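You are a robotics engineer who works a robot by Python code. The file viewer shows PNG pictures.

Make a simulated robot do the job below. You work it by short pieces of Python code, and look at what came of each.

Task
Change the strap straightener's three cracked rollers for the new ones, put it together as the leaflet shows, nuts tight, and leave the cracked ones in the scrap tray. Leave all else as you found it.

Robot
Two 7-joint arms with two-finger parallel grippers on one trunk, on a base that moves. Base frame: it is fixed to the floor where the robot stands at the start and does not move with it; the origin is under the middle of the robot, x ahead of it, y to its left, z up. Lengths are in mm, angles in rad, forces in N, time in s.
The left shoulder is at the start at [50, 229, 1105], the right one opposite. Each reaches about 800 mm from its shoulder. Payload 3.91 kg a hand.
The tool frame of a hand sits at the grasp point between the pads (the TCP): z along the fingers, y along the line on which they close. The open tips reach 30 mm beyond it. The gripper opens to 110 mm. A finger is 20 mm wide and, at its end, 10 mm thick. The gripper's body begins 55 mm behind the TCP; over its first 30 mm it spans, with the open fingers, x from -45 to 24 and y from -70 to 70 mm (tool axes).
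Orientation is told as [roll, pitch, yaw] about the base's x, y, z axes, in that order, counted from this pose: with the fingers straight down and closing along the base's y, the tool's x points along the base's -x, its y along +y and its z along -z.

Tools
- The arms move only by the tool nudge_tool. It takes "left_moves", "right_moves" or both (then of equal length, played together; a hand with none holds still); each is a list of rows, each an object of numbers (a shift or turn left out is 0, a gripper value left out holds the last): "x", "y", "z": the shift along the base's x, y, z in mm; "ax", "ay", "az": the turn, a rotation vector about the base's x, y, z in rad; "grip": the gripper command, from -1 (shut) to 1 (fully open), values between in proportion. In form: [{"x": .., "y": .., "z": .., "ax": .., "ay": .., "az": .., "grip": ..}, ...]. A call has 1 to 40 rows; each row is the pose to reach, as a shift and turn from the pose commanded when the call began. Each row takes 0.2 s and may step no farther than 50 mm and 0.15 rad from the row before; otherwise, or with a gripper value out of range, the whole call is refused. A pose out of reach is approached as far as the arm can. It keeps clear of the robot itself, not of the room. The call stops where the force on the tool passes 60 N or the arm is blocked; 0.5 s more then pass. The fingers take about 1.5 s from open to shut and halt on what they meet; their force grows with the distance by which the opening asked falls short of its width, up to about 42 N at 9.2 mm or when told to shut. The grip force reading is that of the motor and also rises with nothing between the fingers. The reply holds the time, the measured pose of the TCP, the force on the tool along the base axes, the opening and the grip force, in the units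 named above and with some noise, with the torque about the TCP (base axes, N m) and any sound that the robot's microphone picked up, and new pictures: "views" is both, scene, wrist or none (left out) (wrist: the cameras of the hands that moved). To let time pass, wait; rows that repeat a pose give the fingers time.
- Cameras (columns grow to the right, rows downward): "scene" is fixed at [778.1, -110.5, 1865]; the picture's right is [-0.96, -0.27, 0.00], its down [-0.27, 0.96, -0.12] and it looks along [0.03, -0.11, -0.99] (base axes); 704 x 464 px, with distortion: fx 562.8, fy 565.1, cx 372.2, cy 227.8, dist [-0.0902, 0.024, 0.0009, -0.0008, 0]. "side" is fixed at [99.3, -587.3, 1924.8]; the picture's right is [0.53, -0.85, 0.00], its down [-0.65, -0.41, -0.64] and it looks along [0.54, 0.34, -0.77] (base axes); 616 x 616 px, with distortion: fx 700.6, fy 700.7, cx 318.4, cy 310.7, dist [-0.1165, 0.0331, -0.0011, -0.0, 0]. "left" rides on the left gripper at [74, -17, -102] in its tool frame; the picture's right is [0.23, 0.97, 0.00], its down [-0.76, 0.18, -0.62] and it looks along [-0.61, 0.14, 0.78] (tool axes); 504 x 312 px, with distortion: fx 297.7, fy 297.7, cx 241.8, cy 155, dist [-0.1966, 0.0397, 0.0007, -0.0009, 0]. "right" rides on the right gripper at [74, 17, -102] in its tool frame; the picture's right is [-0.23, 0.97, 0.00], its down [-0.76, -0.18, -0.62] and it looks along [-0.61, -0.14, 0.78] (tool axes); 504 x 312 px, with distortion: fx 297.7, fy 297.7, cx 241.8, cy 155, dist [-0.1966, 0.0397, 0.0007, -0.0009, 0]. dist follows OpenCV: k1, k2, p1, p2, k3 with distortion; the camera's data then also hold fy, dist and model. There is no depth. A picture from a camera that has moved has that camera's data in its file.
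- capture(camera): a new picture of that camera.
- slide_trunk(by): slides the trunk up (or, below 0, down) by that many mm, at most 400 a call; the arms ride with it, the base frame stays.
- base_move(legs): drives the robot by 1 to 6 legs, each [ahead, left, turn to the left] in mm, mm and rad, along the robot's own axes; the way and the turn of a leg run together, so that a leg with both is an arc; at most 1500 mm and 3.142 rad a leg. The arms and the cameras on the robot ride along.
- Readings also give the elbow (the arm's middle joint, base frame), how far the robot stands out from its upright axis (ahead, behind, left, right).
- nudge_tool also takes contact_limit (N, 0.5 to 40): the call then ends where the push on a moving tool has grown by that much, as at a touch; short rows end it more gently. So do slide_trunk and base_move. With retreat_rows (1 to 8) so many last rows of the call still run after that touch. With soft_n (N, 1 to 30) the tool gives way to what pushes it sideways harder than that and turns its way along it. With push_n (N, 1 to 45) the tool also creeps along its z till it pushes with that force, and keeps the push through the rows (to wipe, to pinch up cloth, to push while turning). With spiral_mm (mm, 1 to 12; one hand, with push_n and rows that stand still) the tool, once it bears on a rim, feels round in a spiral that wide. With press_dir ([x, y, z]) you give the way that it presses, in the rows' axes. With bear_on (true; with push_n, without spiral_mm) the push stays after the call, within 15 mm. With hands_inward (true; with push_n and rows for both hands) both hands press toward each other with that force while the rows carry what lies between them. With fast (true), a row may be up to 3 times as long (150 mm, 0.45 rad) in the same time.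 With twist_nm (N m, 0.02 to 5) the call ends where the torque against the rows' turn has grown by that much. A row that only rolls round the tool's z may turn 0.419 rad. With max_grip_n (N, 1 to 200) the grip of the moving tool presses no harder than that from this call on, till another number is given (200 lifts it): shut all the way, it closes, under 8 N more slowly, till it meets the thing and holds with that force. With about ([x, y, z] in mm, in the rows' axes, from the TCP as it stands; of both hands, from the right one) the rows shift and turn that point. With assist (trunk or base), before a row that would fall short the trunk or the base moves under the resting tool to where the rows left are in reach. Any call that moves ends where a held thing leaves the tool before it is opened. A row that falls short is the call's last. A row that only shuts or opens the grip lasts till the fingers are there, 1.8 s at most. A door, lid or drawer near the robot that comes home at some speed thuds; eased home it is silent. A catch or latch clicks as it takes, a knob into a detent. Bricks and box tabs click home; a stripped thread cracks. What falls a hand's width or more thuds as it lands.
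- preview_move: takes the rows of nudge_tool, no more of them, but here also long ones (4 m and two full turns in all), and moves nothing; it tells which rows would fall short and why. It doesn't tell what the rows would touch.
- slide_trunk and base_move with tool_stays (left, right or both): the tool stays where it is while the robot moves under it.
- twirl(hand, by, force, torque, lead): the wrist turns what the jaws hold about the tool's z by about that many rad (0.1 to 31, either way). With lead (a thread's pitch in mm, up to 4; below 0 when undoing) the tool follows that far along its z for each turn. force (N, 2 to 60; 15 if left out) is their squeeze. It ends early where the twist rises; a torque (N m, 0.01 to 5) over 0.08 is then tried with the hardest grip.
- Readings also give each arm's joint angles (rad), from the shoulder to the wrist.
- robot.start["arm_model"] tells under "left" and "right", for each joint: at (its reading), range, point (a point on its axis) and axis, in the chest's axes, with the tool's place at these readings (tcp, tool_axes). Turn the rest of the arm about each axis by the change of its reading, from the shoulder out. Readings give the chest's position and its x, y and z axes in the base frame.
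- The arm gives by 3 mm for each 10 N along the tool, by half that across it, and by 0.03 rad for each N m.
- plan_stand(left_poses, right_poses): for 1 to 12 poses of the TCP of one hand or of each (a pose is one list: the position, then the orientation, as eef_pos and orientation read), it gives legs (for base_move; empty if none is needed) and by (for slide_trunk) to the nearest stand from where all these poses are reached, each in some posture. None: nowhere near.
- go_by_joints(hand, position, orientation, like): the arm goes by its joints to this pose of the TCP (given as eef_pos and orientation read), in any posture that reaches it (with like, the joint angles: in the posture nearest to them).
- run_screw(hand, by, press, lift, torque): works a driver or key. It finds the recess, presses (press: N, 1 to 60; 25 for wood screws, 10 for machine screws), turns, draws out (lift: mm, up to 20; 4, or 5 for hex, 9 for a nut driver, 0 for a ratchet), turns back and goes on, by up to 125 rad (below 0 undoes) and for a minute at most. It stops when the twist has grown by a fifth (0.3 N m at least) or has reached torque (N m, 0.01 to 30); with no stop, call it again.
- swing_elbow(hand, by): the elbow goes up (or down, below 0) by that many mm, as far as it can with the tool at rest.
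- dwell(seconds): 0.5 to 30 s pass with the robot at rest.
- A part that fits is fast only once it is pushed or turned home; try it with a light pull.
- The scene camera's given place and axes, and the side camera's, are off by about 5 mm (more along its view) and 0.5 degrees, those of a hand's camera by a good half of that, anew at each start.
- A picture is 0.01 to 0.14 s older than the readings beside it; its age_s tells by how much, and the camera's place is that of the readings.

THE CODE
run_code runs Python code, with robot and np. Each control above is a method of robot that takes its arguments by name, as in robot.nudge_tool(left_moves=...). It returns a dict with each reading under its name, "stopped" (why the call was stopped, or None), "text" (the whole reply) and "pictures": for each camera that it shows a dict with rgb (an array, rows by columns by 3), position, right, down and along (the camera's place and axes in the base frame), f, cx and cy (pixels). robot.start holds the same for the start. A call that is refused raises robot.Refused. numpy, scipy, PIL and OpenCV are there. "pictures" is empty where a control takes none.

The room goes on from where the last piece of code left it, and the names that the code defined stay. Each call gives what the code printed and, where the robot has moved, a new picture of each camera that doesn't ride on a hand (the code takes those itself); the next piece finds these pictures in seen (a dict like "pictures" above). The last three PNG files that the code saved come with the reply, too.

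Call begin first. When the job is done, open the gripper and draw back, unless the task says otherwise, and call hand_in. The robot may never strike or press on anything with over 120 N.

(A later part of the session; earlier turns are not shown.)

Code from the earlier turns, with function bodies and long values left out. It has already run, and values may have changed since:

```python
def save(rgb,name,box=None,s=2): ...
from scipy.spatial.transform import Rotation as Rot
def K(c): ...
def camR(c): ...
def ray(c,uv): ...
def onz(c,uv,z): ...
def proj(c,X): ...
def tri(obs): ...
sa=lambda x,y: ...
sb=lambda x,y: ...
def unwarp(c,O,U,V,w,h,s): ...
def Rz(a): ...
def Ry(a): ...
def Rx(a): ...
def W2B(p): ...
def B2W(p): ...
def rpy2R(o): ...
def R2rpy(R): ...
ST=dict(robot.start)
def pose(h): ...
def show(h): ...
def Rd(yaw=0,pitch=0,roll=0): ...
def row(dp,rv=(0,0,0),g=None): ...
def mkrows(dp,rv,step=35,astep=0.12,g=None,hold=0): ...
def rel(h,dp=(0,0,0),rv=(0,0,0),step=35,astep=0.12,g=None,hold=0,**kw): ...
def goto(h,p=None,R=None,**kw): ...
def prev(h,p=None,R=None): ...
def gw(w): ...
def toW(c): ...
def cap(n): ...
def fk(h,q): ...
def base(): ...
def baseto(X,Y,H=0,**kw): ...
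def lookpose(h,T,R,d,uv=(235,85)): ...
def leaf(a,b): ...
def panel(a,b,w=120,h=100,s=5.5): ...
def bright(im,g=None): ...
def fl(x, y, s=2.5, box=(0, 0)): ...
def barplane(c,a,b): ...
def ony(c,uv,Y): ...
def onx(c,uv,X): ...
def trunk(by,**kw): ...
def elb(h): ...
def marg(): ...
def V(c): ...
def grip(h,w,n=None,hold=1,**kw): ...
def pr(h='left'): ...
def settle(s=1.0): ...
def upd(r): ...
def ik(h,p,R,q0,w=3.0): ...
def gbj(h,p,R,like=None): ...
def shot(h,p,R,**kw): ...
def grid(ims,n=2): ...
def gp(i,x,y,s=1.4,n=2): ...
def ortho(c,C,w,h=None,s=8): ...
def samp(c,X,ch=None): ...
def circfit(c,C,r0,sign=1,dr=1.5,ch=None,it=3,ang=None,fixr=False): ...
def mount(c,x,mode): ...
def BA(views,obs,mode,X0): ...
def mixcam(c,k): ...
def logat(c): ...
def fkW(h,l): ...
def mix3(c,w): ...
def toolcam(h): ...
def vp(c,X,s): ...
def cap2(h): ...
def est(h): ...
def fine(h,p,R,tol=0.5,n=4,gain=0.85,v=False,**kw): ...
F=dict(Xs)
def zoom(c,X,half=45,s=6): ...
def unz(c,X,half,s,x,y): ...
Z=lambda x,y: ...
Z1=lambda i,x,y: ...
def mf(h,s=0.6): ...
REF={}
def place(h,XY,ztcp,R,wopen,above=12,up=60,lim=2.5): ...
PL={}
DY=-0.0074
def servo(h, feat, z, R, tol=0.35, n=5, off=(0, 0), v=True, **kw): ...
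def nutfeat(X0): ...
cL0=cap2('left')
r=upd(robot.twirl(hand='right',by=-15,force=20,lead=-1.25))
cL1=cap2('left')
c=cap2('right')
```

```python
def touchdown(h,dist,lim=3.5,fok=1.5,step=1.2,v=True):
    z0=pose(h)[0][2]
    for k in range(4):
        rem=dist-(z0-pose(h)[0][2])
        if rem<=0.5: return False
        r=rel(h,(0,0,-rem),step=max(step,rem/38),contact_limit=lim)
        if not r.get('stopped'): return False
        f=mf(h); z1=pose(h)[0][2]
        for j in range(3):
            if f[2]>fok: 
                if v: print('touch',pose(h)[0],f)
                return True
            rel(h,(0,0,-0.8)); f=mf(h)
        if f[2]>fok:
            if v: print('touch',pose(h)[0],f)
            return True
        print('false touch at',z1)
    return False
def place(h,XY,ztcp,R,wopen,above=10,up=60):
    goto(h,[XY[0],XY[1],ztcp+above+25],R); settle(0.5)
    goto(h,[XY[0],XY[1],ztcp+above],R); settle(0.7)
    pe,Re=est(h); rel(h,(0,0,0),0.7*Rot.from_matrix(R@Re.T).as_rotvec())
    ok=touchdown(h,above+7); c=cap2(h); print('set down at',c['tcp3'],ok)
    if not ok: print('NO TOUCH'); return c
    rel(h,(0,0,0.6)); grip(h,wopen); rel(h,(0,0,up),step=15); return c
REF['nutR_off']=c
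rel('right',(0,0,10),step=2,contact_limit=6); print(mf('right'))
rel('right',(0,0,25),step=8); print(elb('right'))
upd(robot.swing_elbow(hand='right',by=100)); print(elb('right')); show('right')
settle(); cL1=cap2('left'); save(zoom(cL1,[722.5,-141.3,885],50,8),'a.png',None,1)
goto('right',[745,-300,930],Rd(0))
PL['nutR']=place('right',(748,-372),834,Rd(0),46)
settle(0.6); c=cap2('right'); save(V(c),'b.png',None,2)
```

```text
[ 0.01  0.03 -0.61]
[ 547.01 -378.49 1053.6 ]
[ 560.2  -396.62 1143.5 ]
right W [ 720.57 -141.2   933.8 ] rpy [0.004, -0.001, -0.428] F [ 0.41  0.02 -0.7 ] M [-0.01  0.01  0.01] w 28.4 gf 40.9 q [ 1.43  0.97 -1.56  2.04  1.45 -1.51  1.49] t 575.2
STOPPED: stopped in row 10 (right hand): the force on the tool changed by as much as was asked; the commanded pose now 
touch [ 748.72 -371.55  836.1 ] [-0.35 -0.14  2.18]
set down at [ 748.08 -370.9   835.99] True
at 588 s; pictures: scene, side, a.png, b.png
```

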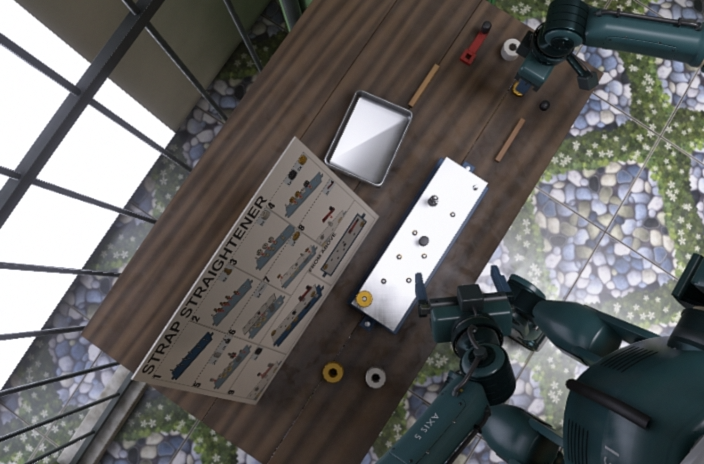

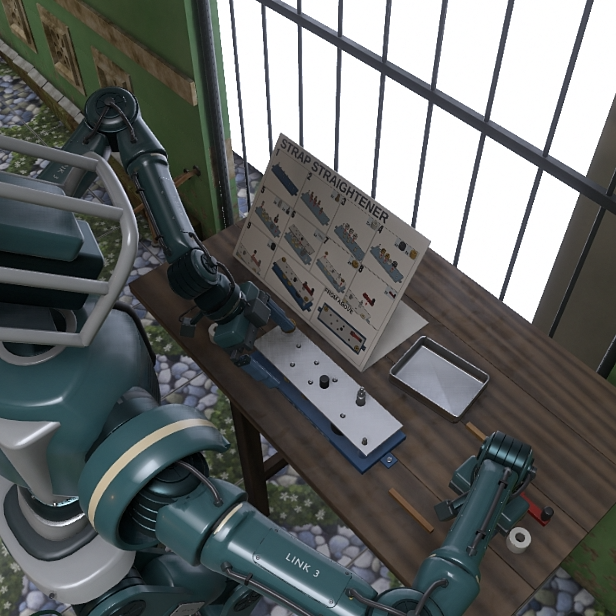

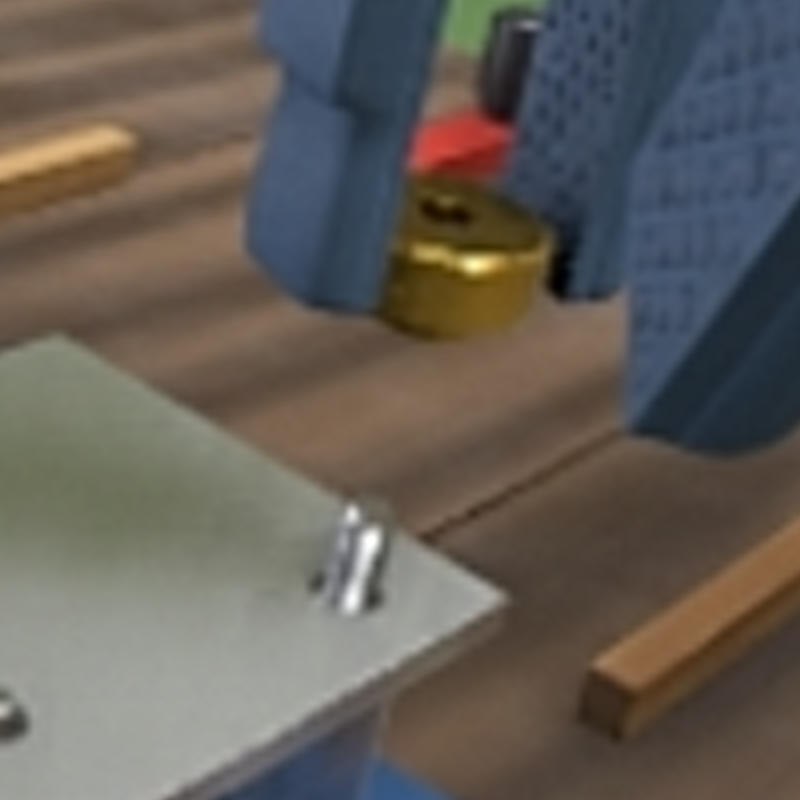

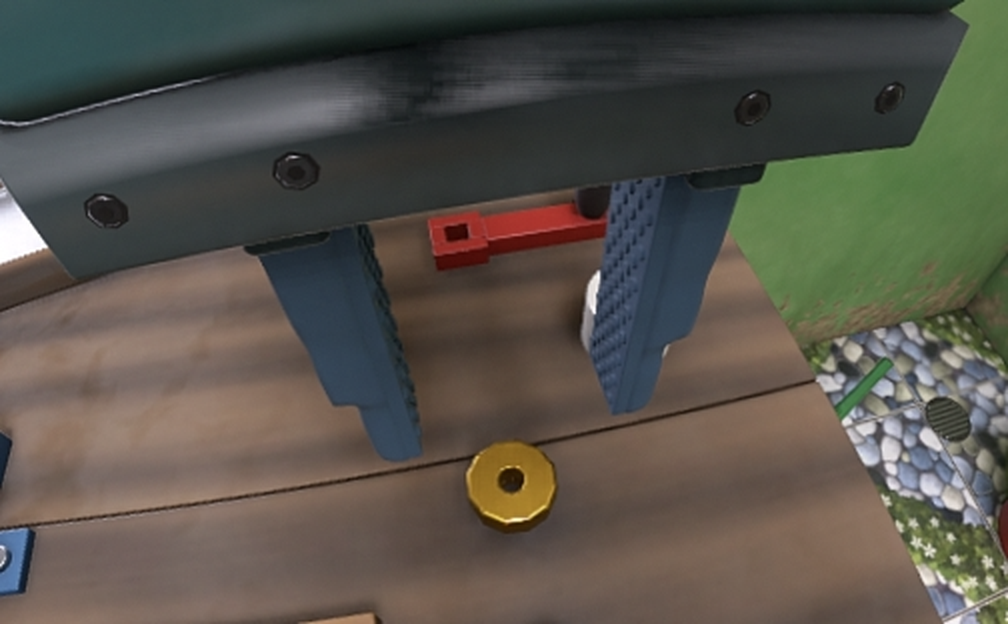

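```python
goto('left',[640,380,1010],Rd(-1.0,-0.5)); show('left')
goto('right',[750,-200,960],Rd(0),g=gw(52))
goto('right',[760,60,960],Rd(0))
goto('right',[784.8,137.6,915],Rd(0)); settle(); cB=cap2('right'); show('right'); print(elb('right'))
print(circfit(cB,[784.8,137.6,870],4.1,1,1.5,(1,0,-1)))
save(ortho(cB,[784.8,137.6,870],50,50,14),'a.png',None,1); save(V(cB),'b.png',None,2)
```

```text
left W [ 641.24  379.06 1011.3 ] rpy [-0.007, -0.498, -0.999] F [-0.8  -0.45  0.1 ] M [0.02 0.02 0.03] w 109.8 gf 0.1 q [ 2.13  1.76 -2.05  2.36  1.74 -1.23 -0.4 ] t 590.9
right W [786.41 136.73 916.3 ] rpy [0.002, 0.003, -0.001] F [0.2  0.37 0.5 ] M [0.01 0.   0.  ] w 51.6 gf 0.0 q [ 1.38  0.04 -1.52  1.3   1.38 -1.55  1.26] t 596.6
[ 674.91 -142.   1113.  ]
(array([784.85, 138.51, 870.  ]), np.float64(4.1159508288650155), np.float64(0.06340896245854132))
at 597 s; pictures: scene, side, a.png, b.png
```

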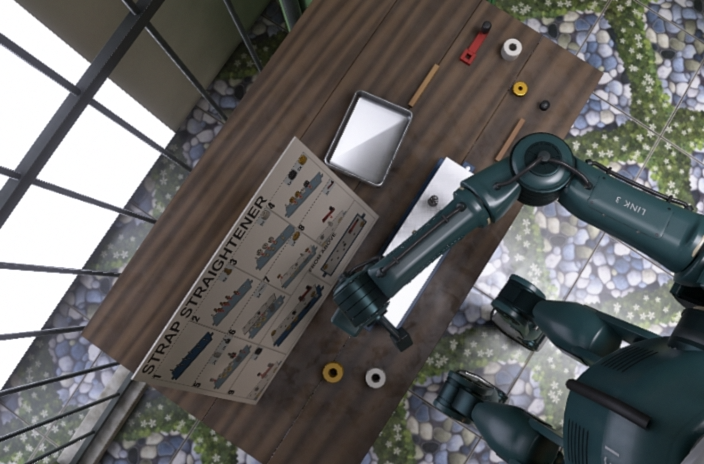

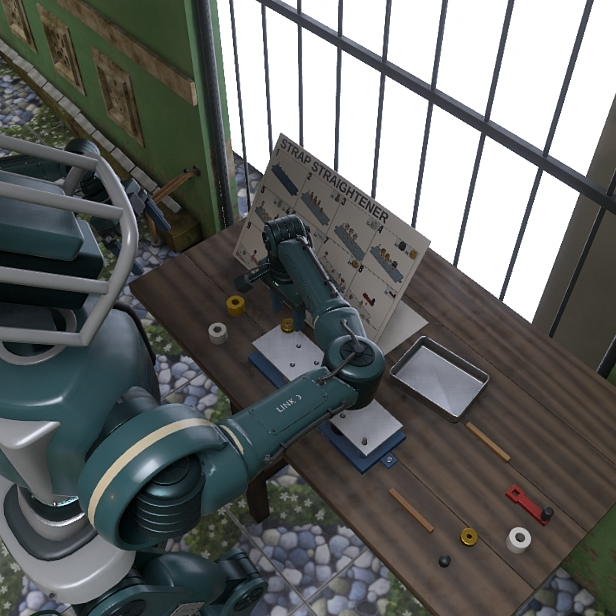

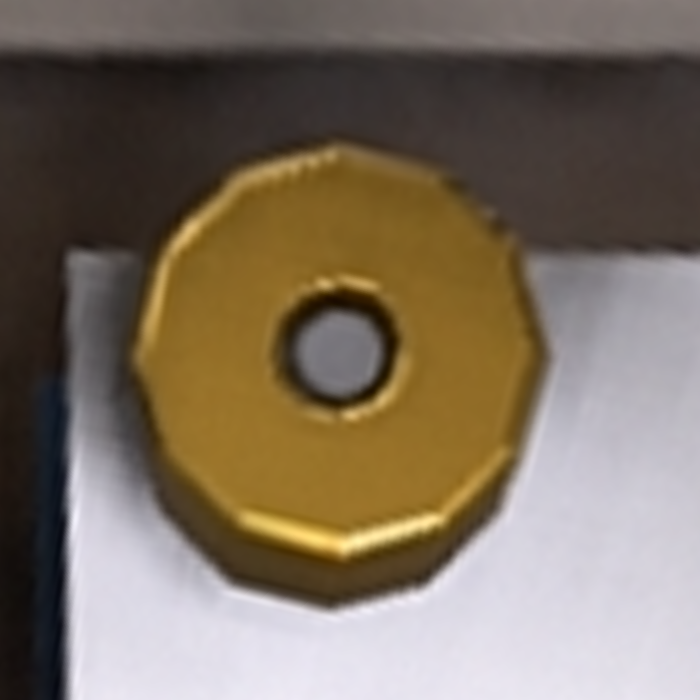

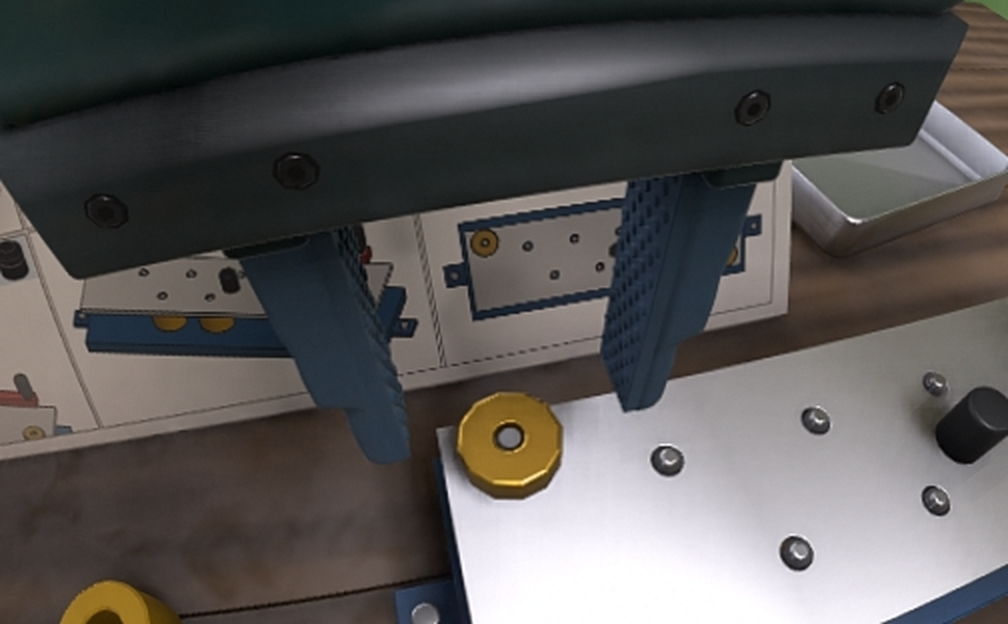

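```python
Rn=Rd(-0.27)
goto('right',[784.8,138,889],Rn,step=6)
c=servo('right',nutfeat([784.8,138,870]),888.3,Rn,tol=0.45); print(c['tcp3'])
grip('right',0,40); print(mf('right')); REF['nutL']=cap2('right')
r=rel('right',(0,0,0.1),(0,0,0.5),astep=0.05,twist_nm=1.0); print(mf('right'),B2W(ST['right_moment']))
r=upd(robot.twirl(hand='right',by=-15,force=20,lead=-1.25)); show('right'); print(elb('right'))
settle(); c=cap2('right'); print(c['tcp3']); save(V(c),'b.png',None,2)
```

```text
err [ 1.87 -0.49 -0.38] [ 7.13  2.49 -2.64]
  err [ 0.38 -0.02 -0.24] [-0.43 -2.31 -1.53]
[784.29 137.89 888.54]
[-2.26 -1.83  0.68]
[-2.79 -2.22  0.44] [ 0.01 -0.02 -0.04]
  >> fingers rolled: -14.992
  >> strokes: 6
right W [783.78 137.81 889.4 ] rpy [0.012, -0.006, 2.657] F [ 0.28 -0.23 -0.3 ] M [-0.    0.01  0.01] w 44.5 gf 0.0 q [ 1.14 -0.   -1.26  1.27  1.07 -1.72 -1.48] t 664.3
[ 655.98 -129.7  1049.8 ]
[784.73 138.17 890.78]
at 665 s; pictures: scene, side, b.png
```

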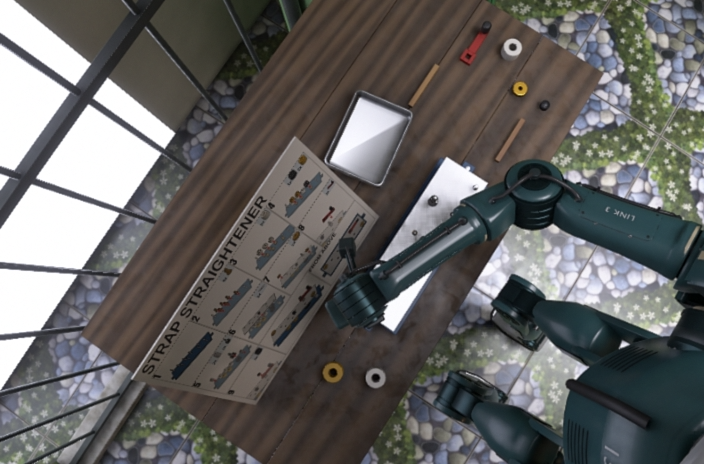

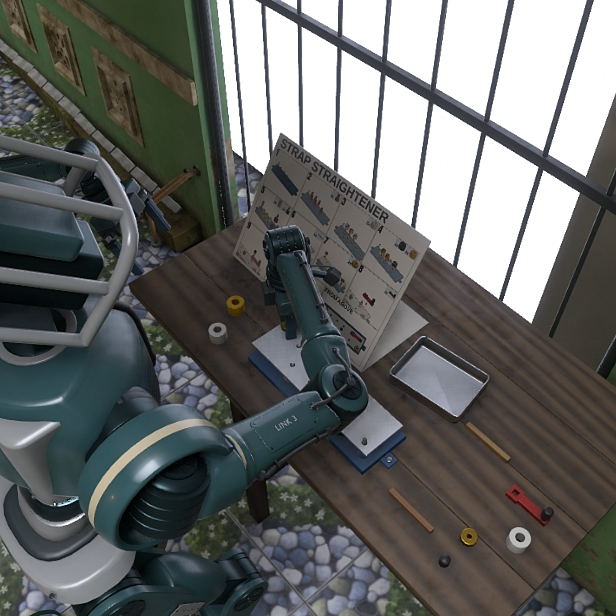

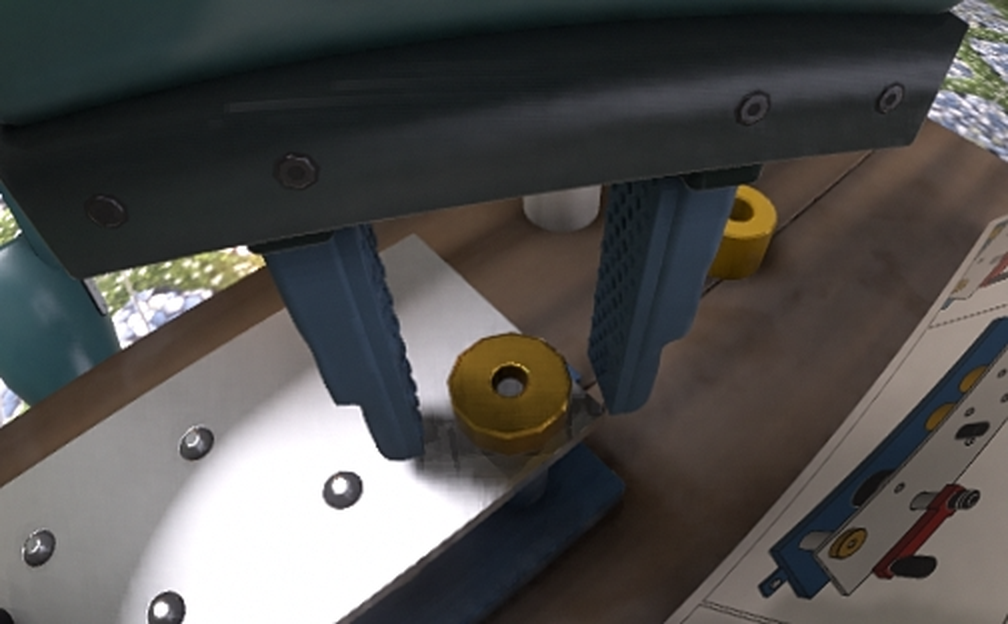

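```python
upd(robot.swing_elbow(hand='right',by=80)); print(elb('right')); show('right')
R=pose('right')[1]; y=R2rpy(R)[2]
c=servo('right',nutfeat([784.8,138,873.1]),891.3,Rd(y),tol=0.5); print(c['tcp3'])
r=upd(robot.twirl(hand='right',by=-20,force=20,lead=-1.25)); show('right'); print(elb('right'))
settle(); c=cap2('right'); print(c['tcp3']); save(V(c),'b.png',None,2)
```

```text
[ 675.27 -137.39 1125.3 ]
right W [783.82 138.03 889.5 ] rpy [0.012, -0.004, 2.657] F [-0.52  0.68 -0.2 ] M [-0.02  0.   -0.01] w 44.5 gf 0.0 q [ 1.43  0.02 -1.68  1.27  1.48 -1.43 -1.4 ] t 666.6
  err [ 0.4  -0.31  0.61] [ 7.17 -9.45 -0.99]
  err [ 0.01  0.1  -1.19] [ 2.08 -1.81  0.14]
  err [-0.07  0.16 -0.4 ] [ 2.59 -1.63  0.21]
[784.5  138.05 891.7 ]
STOPPED: it has come off its thread and is still held
  >> fingers rolled: -13.788
  >> strokes: 5
right W [783.86 136.89 897.2 ] rpy [0.004, 0.0, -2.401] F [ 0.33  0.62 -0.8 ] M [-0.01  0.01  0.  ] w 28.5 gf 19.4 q [ 1.24  0.03 -1.4   1.29  1.2  -1.64 -2.65] t 725.2
[ 665.02 -137.39 1075.  ]
[784.04 138.03 899.16]
at 726 s; pictures: scene, side, b.png
```

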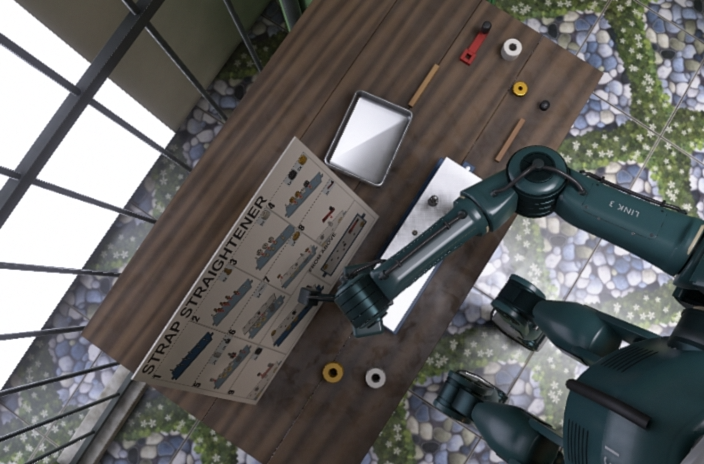

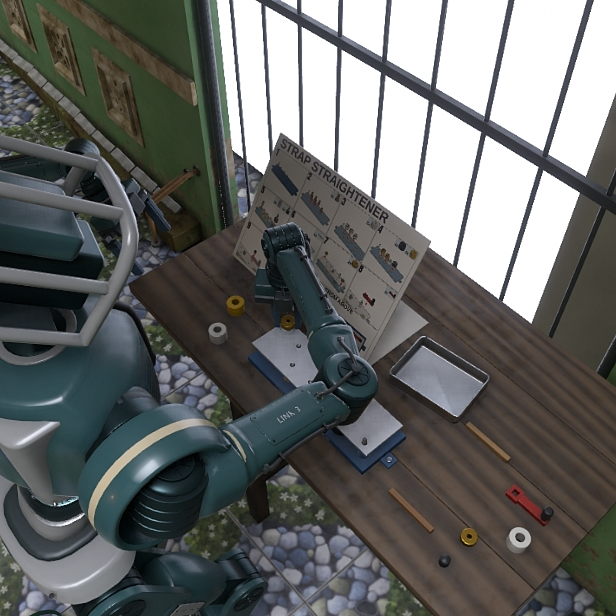

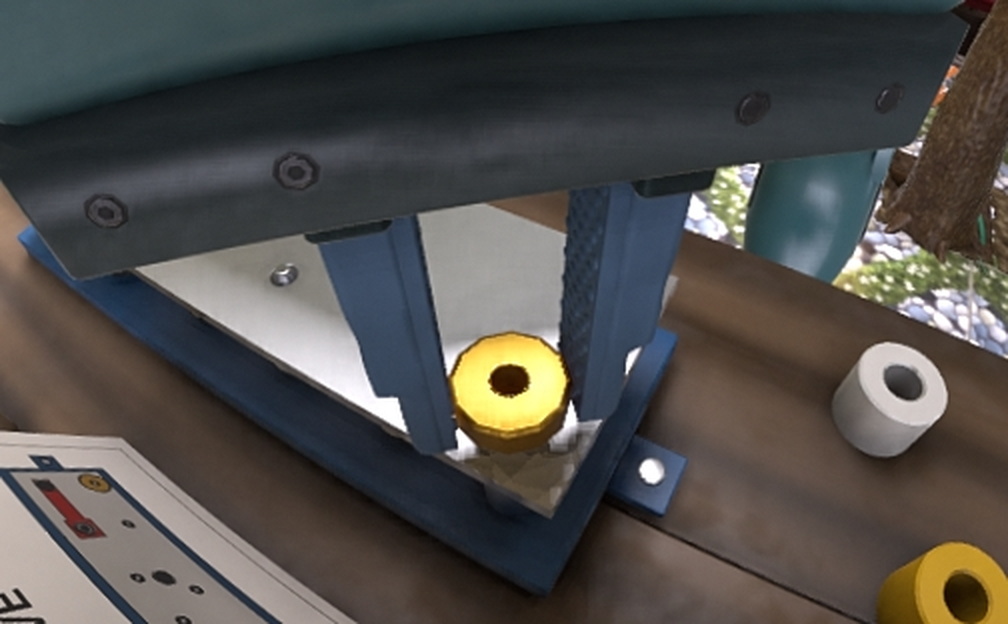

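```python
REF['nutL_off']=c
rel('right',(0,0,10),step=2,contact_limit=6); print(mf('right'))
rel('right',(0,0,25),step=8)
rel('right',(-30,-30,20))
rel('right',(0,0,0),(0,0,-1.94),astep=0.14);rel('right',(0,0,0),(0,0,-1.94),astep=0.14); show('right')
upd(robot.swing_elbow(hand='right',by=50))
goto('right',[730,-300,955],Rd(0))
PL['nutL']=place('right',(700,-440),835.5,Rd(0),44)
settle(0.6); c=cap2('right'); save(V(c),'b.png',None,2)
```

```text
[-0.13  0.02 -0.46]
right W [755.21 107.83 952.8 ] rpy [0.005, -0.003, 0.003] F [-0.12  0.38 -0.7 ] M [-0.01 -0.02 -0.04] w 28.1 gf 40.6 q [ 1.28  0.15 -1.31  1.56  1.27 -1.76  1.34] t 736.8
STOPPED: stopped in row 13 (right hand): the force on the tool changed by as much as was asked; the commanded pose now 
touch [ 701.26 -440.67  833.9 ] [-0.43 -0.45  2.64]
set down at [ 701.19 -440.19  834.12] True
at 752 s; pictures: scene, side, b.png
```

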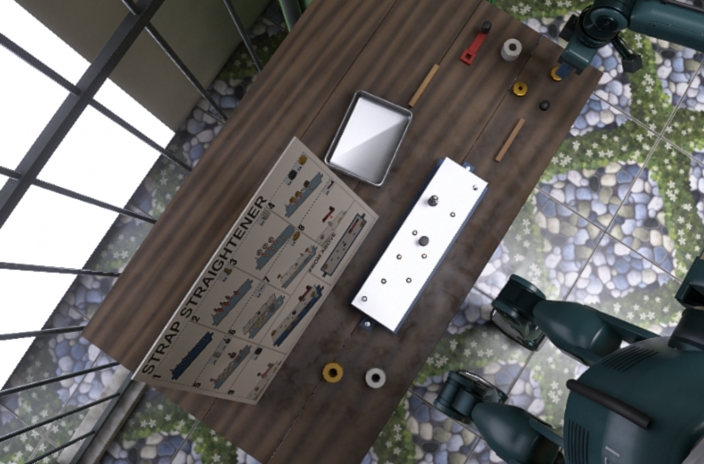

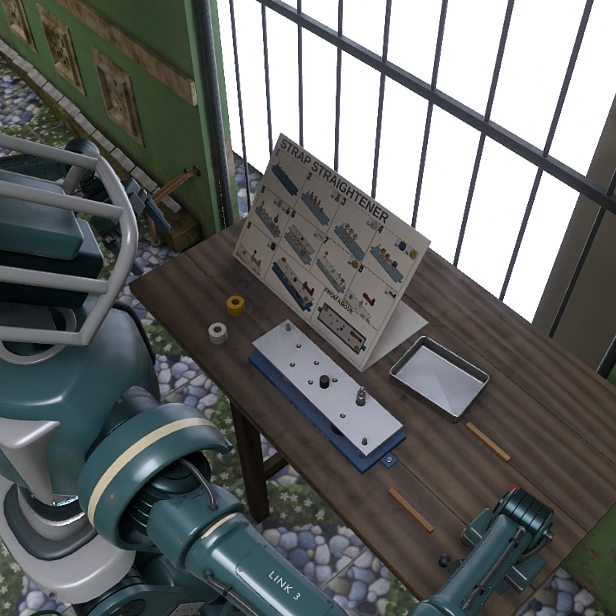

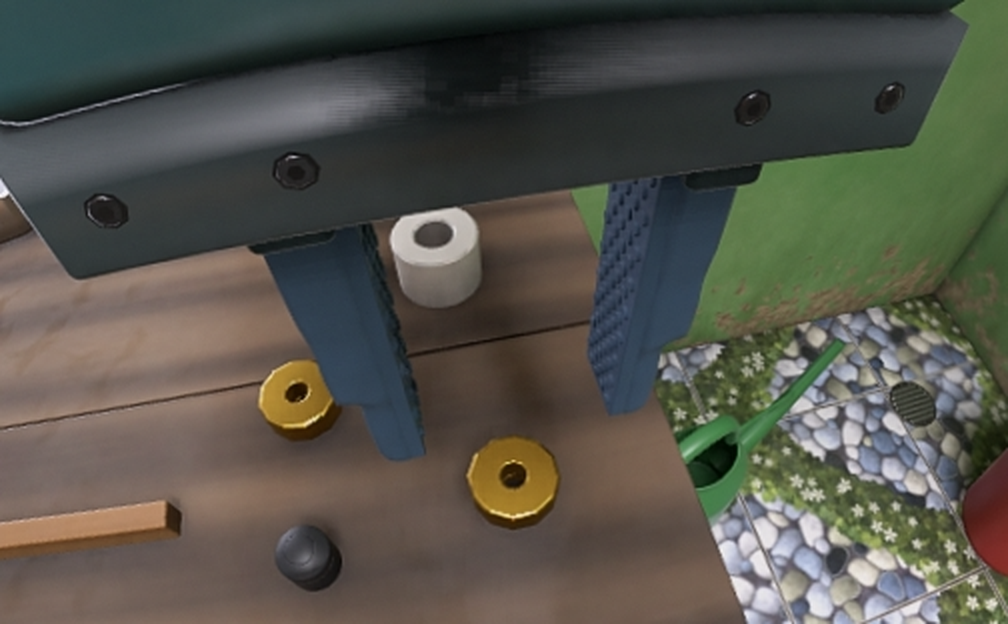

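```python
HOLES=['w1','w2','w3','y1','y2','bk']
def inview(c,X,m=12):
    p=vp(c,X,1)[0]; return m<p[0]<504-m and m<p[1]<312-m
def holeoff(c,keys=HOLES,z=None,v=False,r0=5.0):
    out={}
    for k in keys:
        X=F[k].copy()
        if z is not None: X[2]=z
        if not inview(c,X): continue
        C,r,e=circfit(c,X,r0,1,1.6)
        if abs(r-r0)<0.3 and e<0.13: out[k]=C[:2]-F[k][:2]
        if v: print(k,C[:2]-F[k][:2],round(r,2),round(e,2))
    return out
goto('right',[740,-250,960],Rd(DY),g=gw(36))
goto('right',[750.5,-5.7,950],Rd(DY))
RL=Rd(-1.0,-0.75); pL=lookpose('left',[750,20,865],RL,300); print(pL); prev('left',pL,RL)
goto('left',pL+[0,60,30],RL); goto('left',pL,RL)
goto('right',[750.5,-5.7,910],Rd(DY),step=10); settle(); c=cap2('right'); holeoff(c,v=True); print(circfit(c,[750.5,-5.7,875],9,0,1.5))
save(np.vstack([V(c),V(cap2('left'))]),'a.png',None,2)
```

```text
[662.69 146.91 953.04]
every row is in reach
w1 [0.13 0.3 ] 5.04 0.08
w2 [0.28 0.19] 5.1 0.08
w3 [1.07 0.17] 4.39 0.12
y1 [0.   0.37] 5.05 0.06
y2 [0.11 0.05] 4.99 0.06
bk [ 0.07 -0.44] 5.04 0.08
(array([751.47,  -6.4 , 875.  ]), np.float64(8.251124411644282), np.float64(0.156024927275355))
at 761 s; pictures: scene, side, a.png
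```

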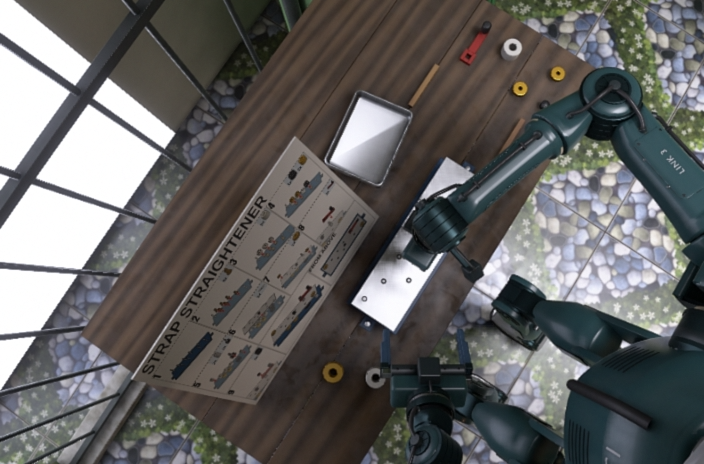

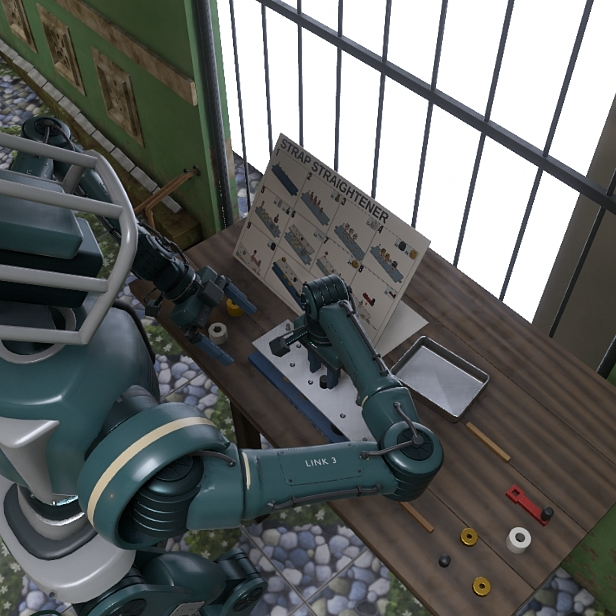

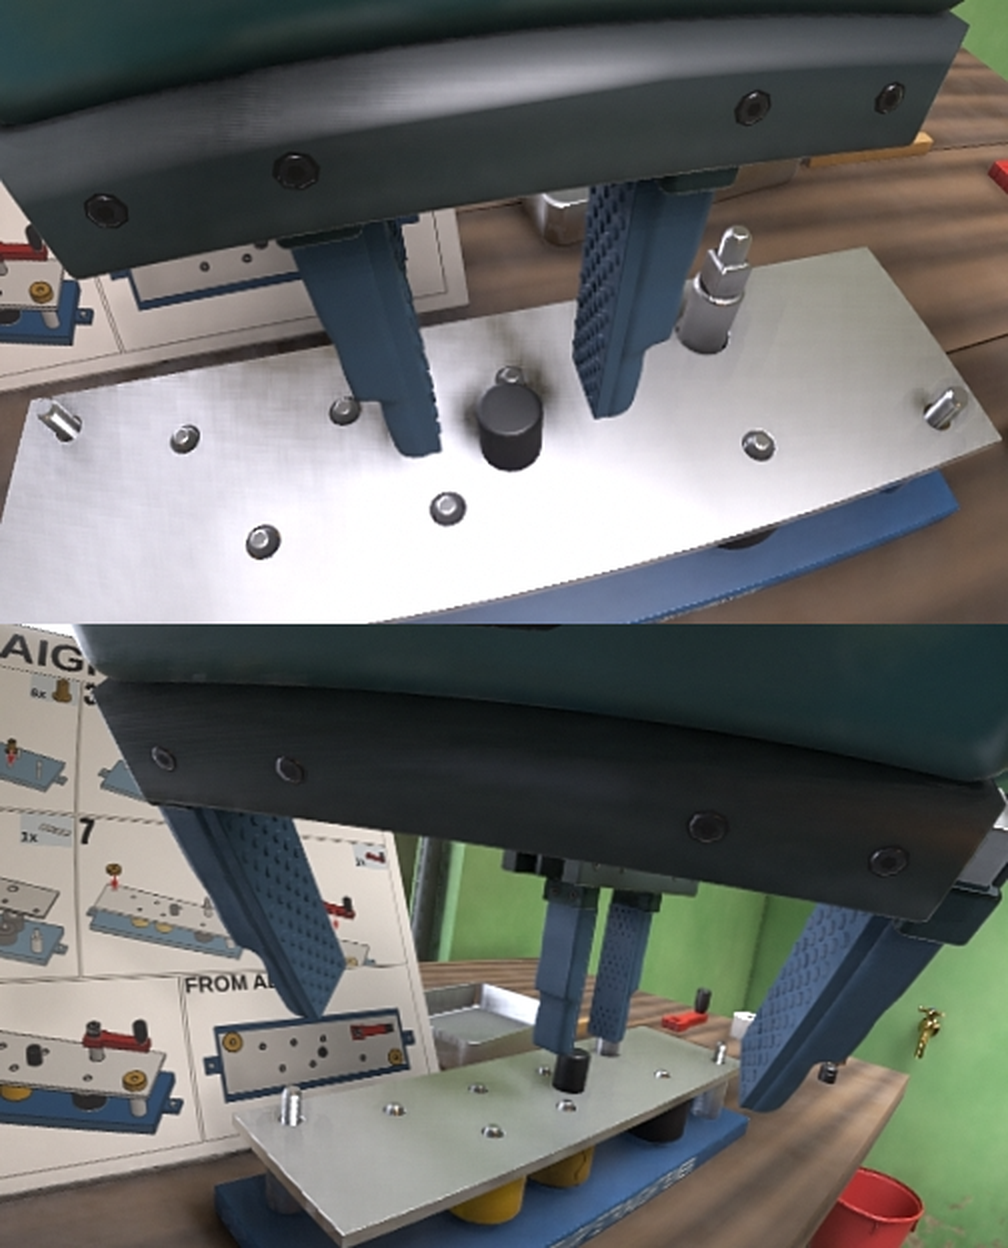

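```python
def knobfeat(c):
    o=holeoff(c,['w1','w2','y1','y2','bk']); return np.array([750.6,-5.8])+np.mean(list(o.values()),0)
goto('right',[750.5,-5.7,888],Rd(DY),step=5)
c=servo('right',knobfeat,886.6,Rd(DY),tol=0.4); print(c['tcp3']); REF['plate_open']=c
grip('right',0,200); print(mf('right')); show('right'); REF['plate']=cap2('right'); print(REF['plate']['tcp3'],holeoff(REF['plate']))
for i in range(6):
    r=rel('right',(0,0,2 if i<3 else 4),step=2,contact_limit=10); f=mf('right'); print(f,B2W(ST['right_moment']),pose('right')[0],ST['right_gripper_width'])
    if f[2]<-8: break
cR=cap2('right');cL=cap2('left'); save(np.vstack([V(cR),V(cL)]),'a.png',None,2)
```

```text
err [ 0.55 -1.17 -2.87] [ 0.43  1.88 -4.28]
  err [ 0.    0.12 -0.05] [-0.8  -0.01  2.81]
[751.03  -5.36 886.65]
[ 0.41 -0.18  0.2 ]
right W [751.03  -5.97 886.5 ] rpy [0.001, 0.0, -0.012] F [0.04 0.22 1.  ] M [-0.02 -0.01  0.02] w 17.3 gf 41.9 q [ 1.24  0.51 -1.48  1.76  1.28 -1.55  1.25] t 765.5
[751.05  -5.32 886.69] {'w1': array([0.43, 0.97]), 'w2': array([0.59, 0.72]), 'y1': array([0.28, 0.86]), 'y2': array([0.43, 0.53]), 'bk': array([ 0.46, -0.12])}
[ 0.3   0.16 -4.2 ] [-0.02  0.    0.02] [752.35  -5.15 886.  ] 17.3
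[-0.22  0.23 -4.41] [-0.01 -0.    0.01] [751.87  -6.66 887.5 ] 17.3
[ 0.3   0.12 -4.47] [-0.03  0.02 -0.01] [751.82  -5.83 889.8 ] 17.3
[-0.02 -0.12 -4.68] [ 0.01  0.   -0.02] [752.57  -6.23 893.6 ] 17.3
[-0.04 -0.15 -4.26] [-0.    0.04 -0.01] [751.89  -5.71 898.7 ] 17.3
[-0.31 -0.05 -4.55] [-0.03  0.02 -0.05] [751.26  -5.38 904.  ] 17.3
at 773 s; pictures: scene, side, a.png
```

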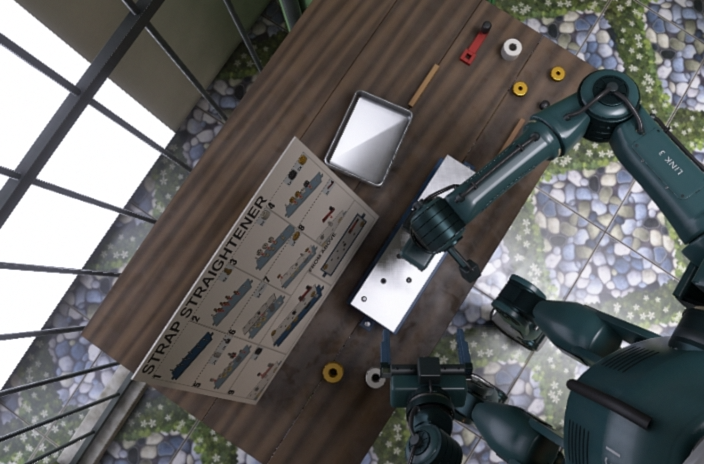

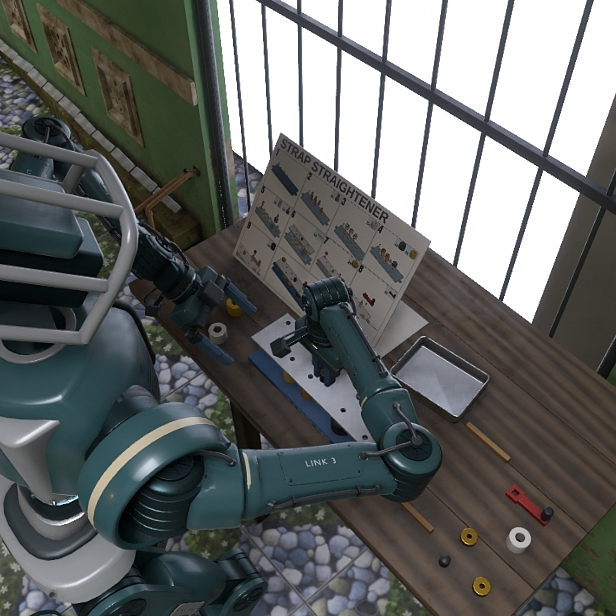

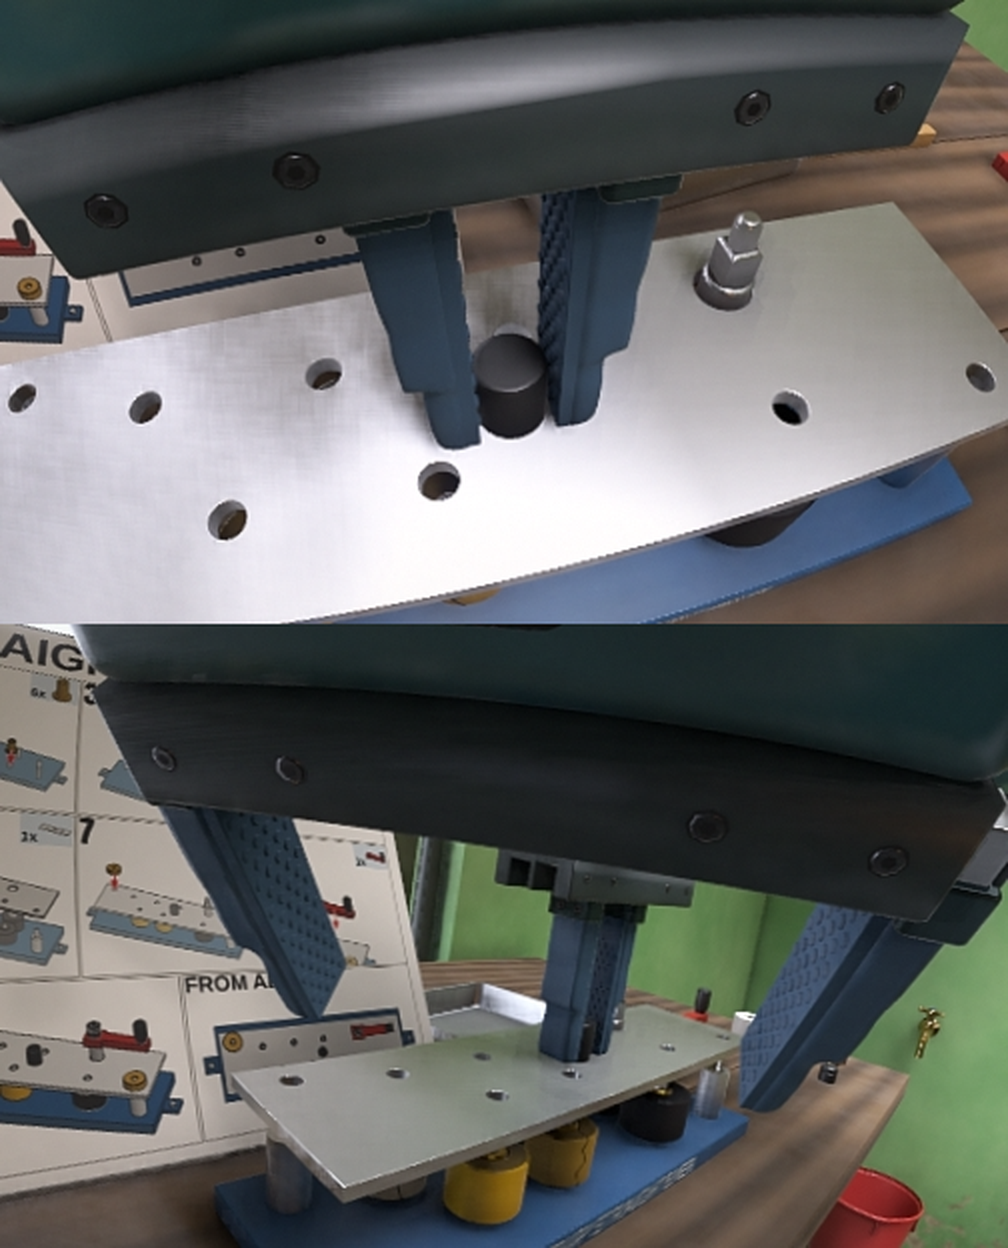

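```python
REF['plate_up']=[cR]
rel('left',(-40,70,10))
for i in range(5):
    r=rel('right',(0,0,8),step=2,contact_limit=5); f=mf('right',0.8); c=cap2('right'); REF['plate_up'].append(c); print(f,B2W(ST['right_moment']),c['tcp3'],ST['right_gripper_width'])
    if f[2]<-8: break
rel('right',(0,0,15),step=5); settle()
cR=cap2('right');cL=cap2('left'); REF['plate_up'].append(cR); save(np.vstack([V(cR),V(cL)]),'a.png',None,2)
save(grid([zoom(c,[774.6,-76.7,890],35,6) for c in REF['plate_up'][:6]],3),'b.png',None,1)
```

```text
>> left hand out of reach, approached as far as the arm can: row 2 (row 2: joint 4 at its end (1 is at the shoulder); short by 28.0 mm and 0.0 rad)
[-0.17 -0.01 -4.51] [-0.02 -0.01 -0.01] [751.03  -5.78 912.07] 17.3
[-0.1   0.17 -4.37] [-0.03 -0.02 -0.02] [750.88  -4.98 920.59] 17.3
[ 0.07 -0.04 -4.73] [-0.04 -0.   -0.03] [752.06  -6.15 927.66] 17.3
[ 0.07  0.05 -4.29] [-0.03  0.   -0.01] [751.82  -5.72 935.28] 17.3
[-0.04 -0.   -4.4 ] [-0.04  0.04 -0.01] [751.29  -5.83 943.49] 17.3
at 786 s; pictures: scene, side, a.png, b.png
```

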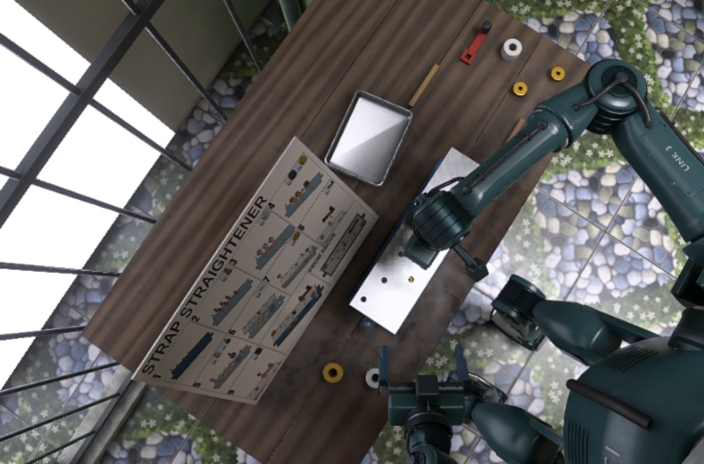

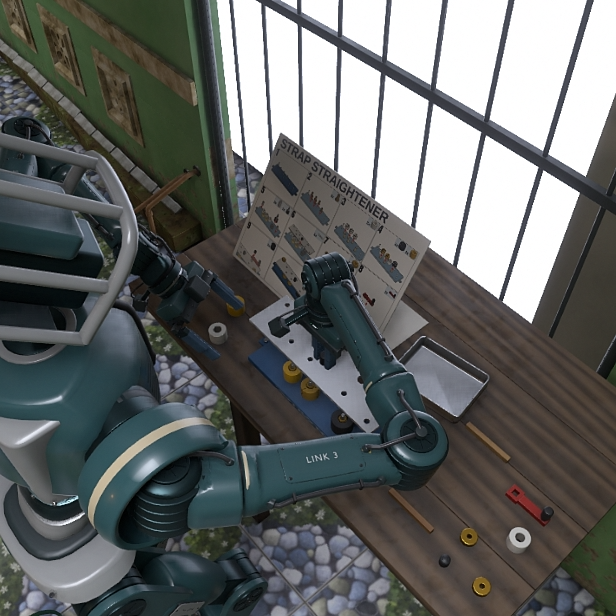

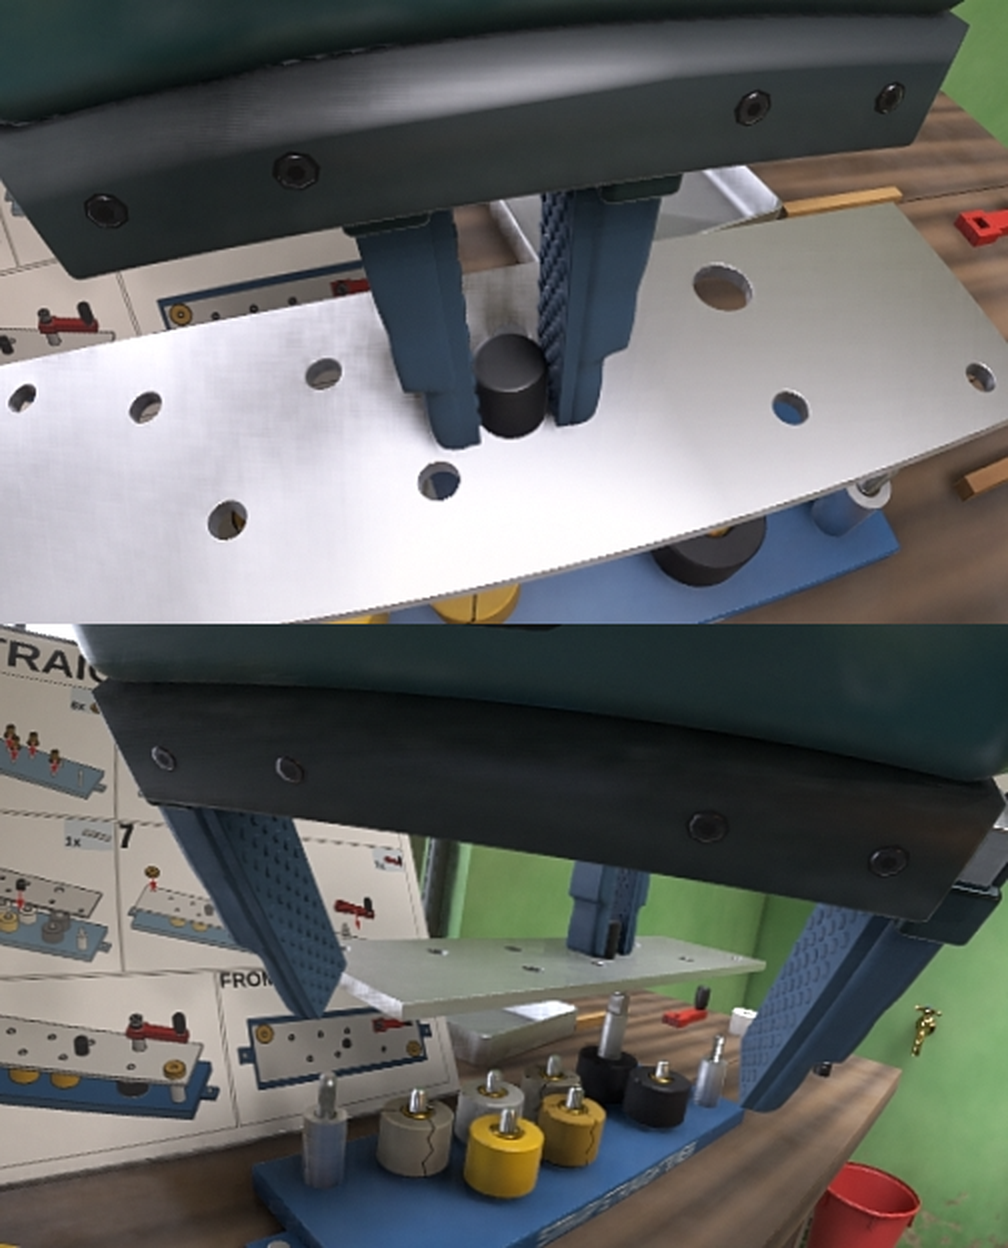

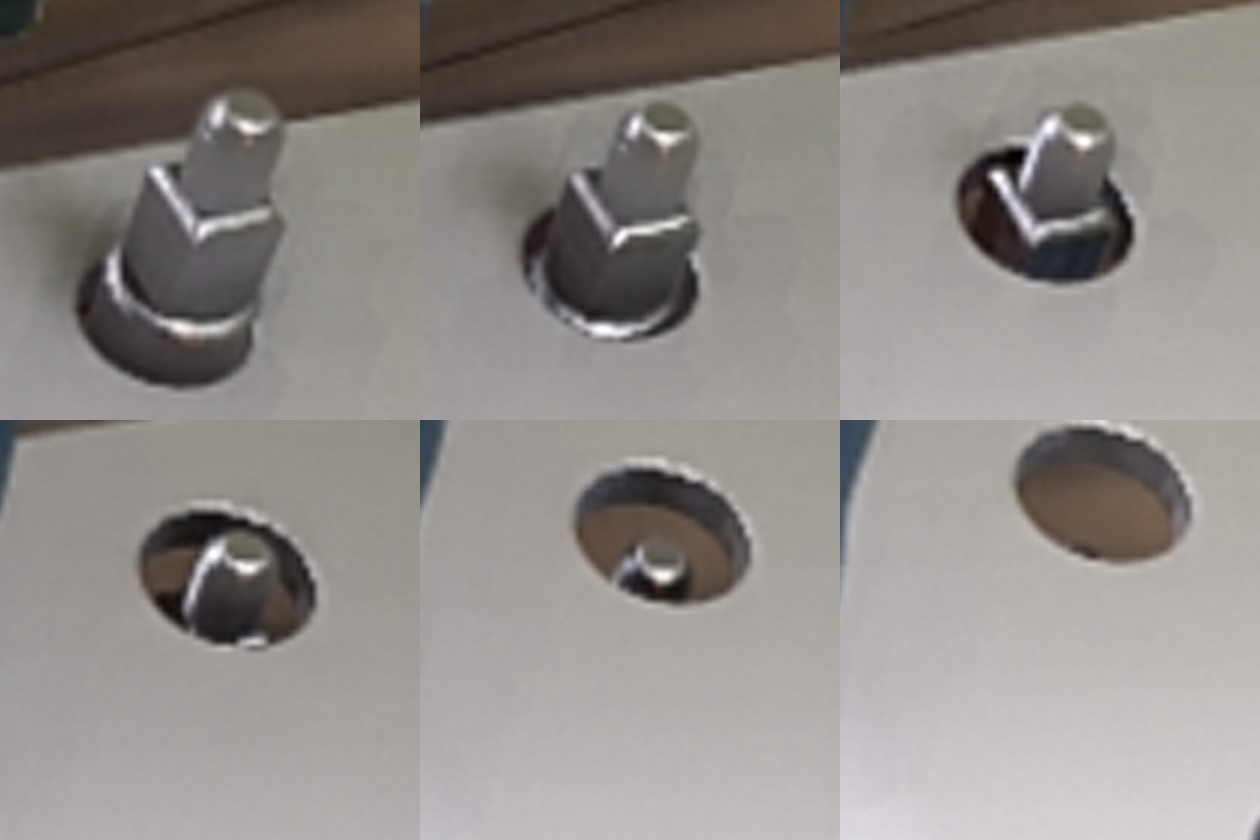

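```python
goto('right',[770,-270,965],Rd(DY),step=20)
Rp=Rd(np.pi/2+DY)
goto('right',[813,-271,965],Rp,step=20,astep=0.07); settle(); show('right')
goto('right',[813,-271,875],Rp,step=15); fine('right',[813,-271,872],Rp,n=2); show('right')
cR=cap2('right'); save(V(cR),'a.png',None,2)
```

```text
right W [ 810.69 -270.28  965.6 ] rpy [-0.003, 0.001, 1.568] F [-0.4  -0.75 -4.9 ] M [ 0.01 -0.04  0.01] w 17.3 gf 41.7 q [ 1.33  1.03 -1.32  1.58  1.45 -1.61 -1.03] t 795.2
right W [ 812.65 -272.92  871.4 ] rpy [-0.003, 0.001, 1.568] F [-0.93 -0.39 -4.8 ] M [-0.02  0.    0.01] w 17.3 gf 42.0 q [ 1.19  0.99 -1.4   1.5   1.38 -1.41 -1.06] t 799.0
at 799 s; pictures: scene, side, a.png
```

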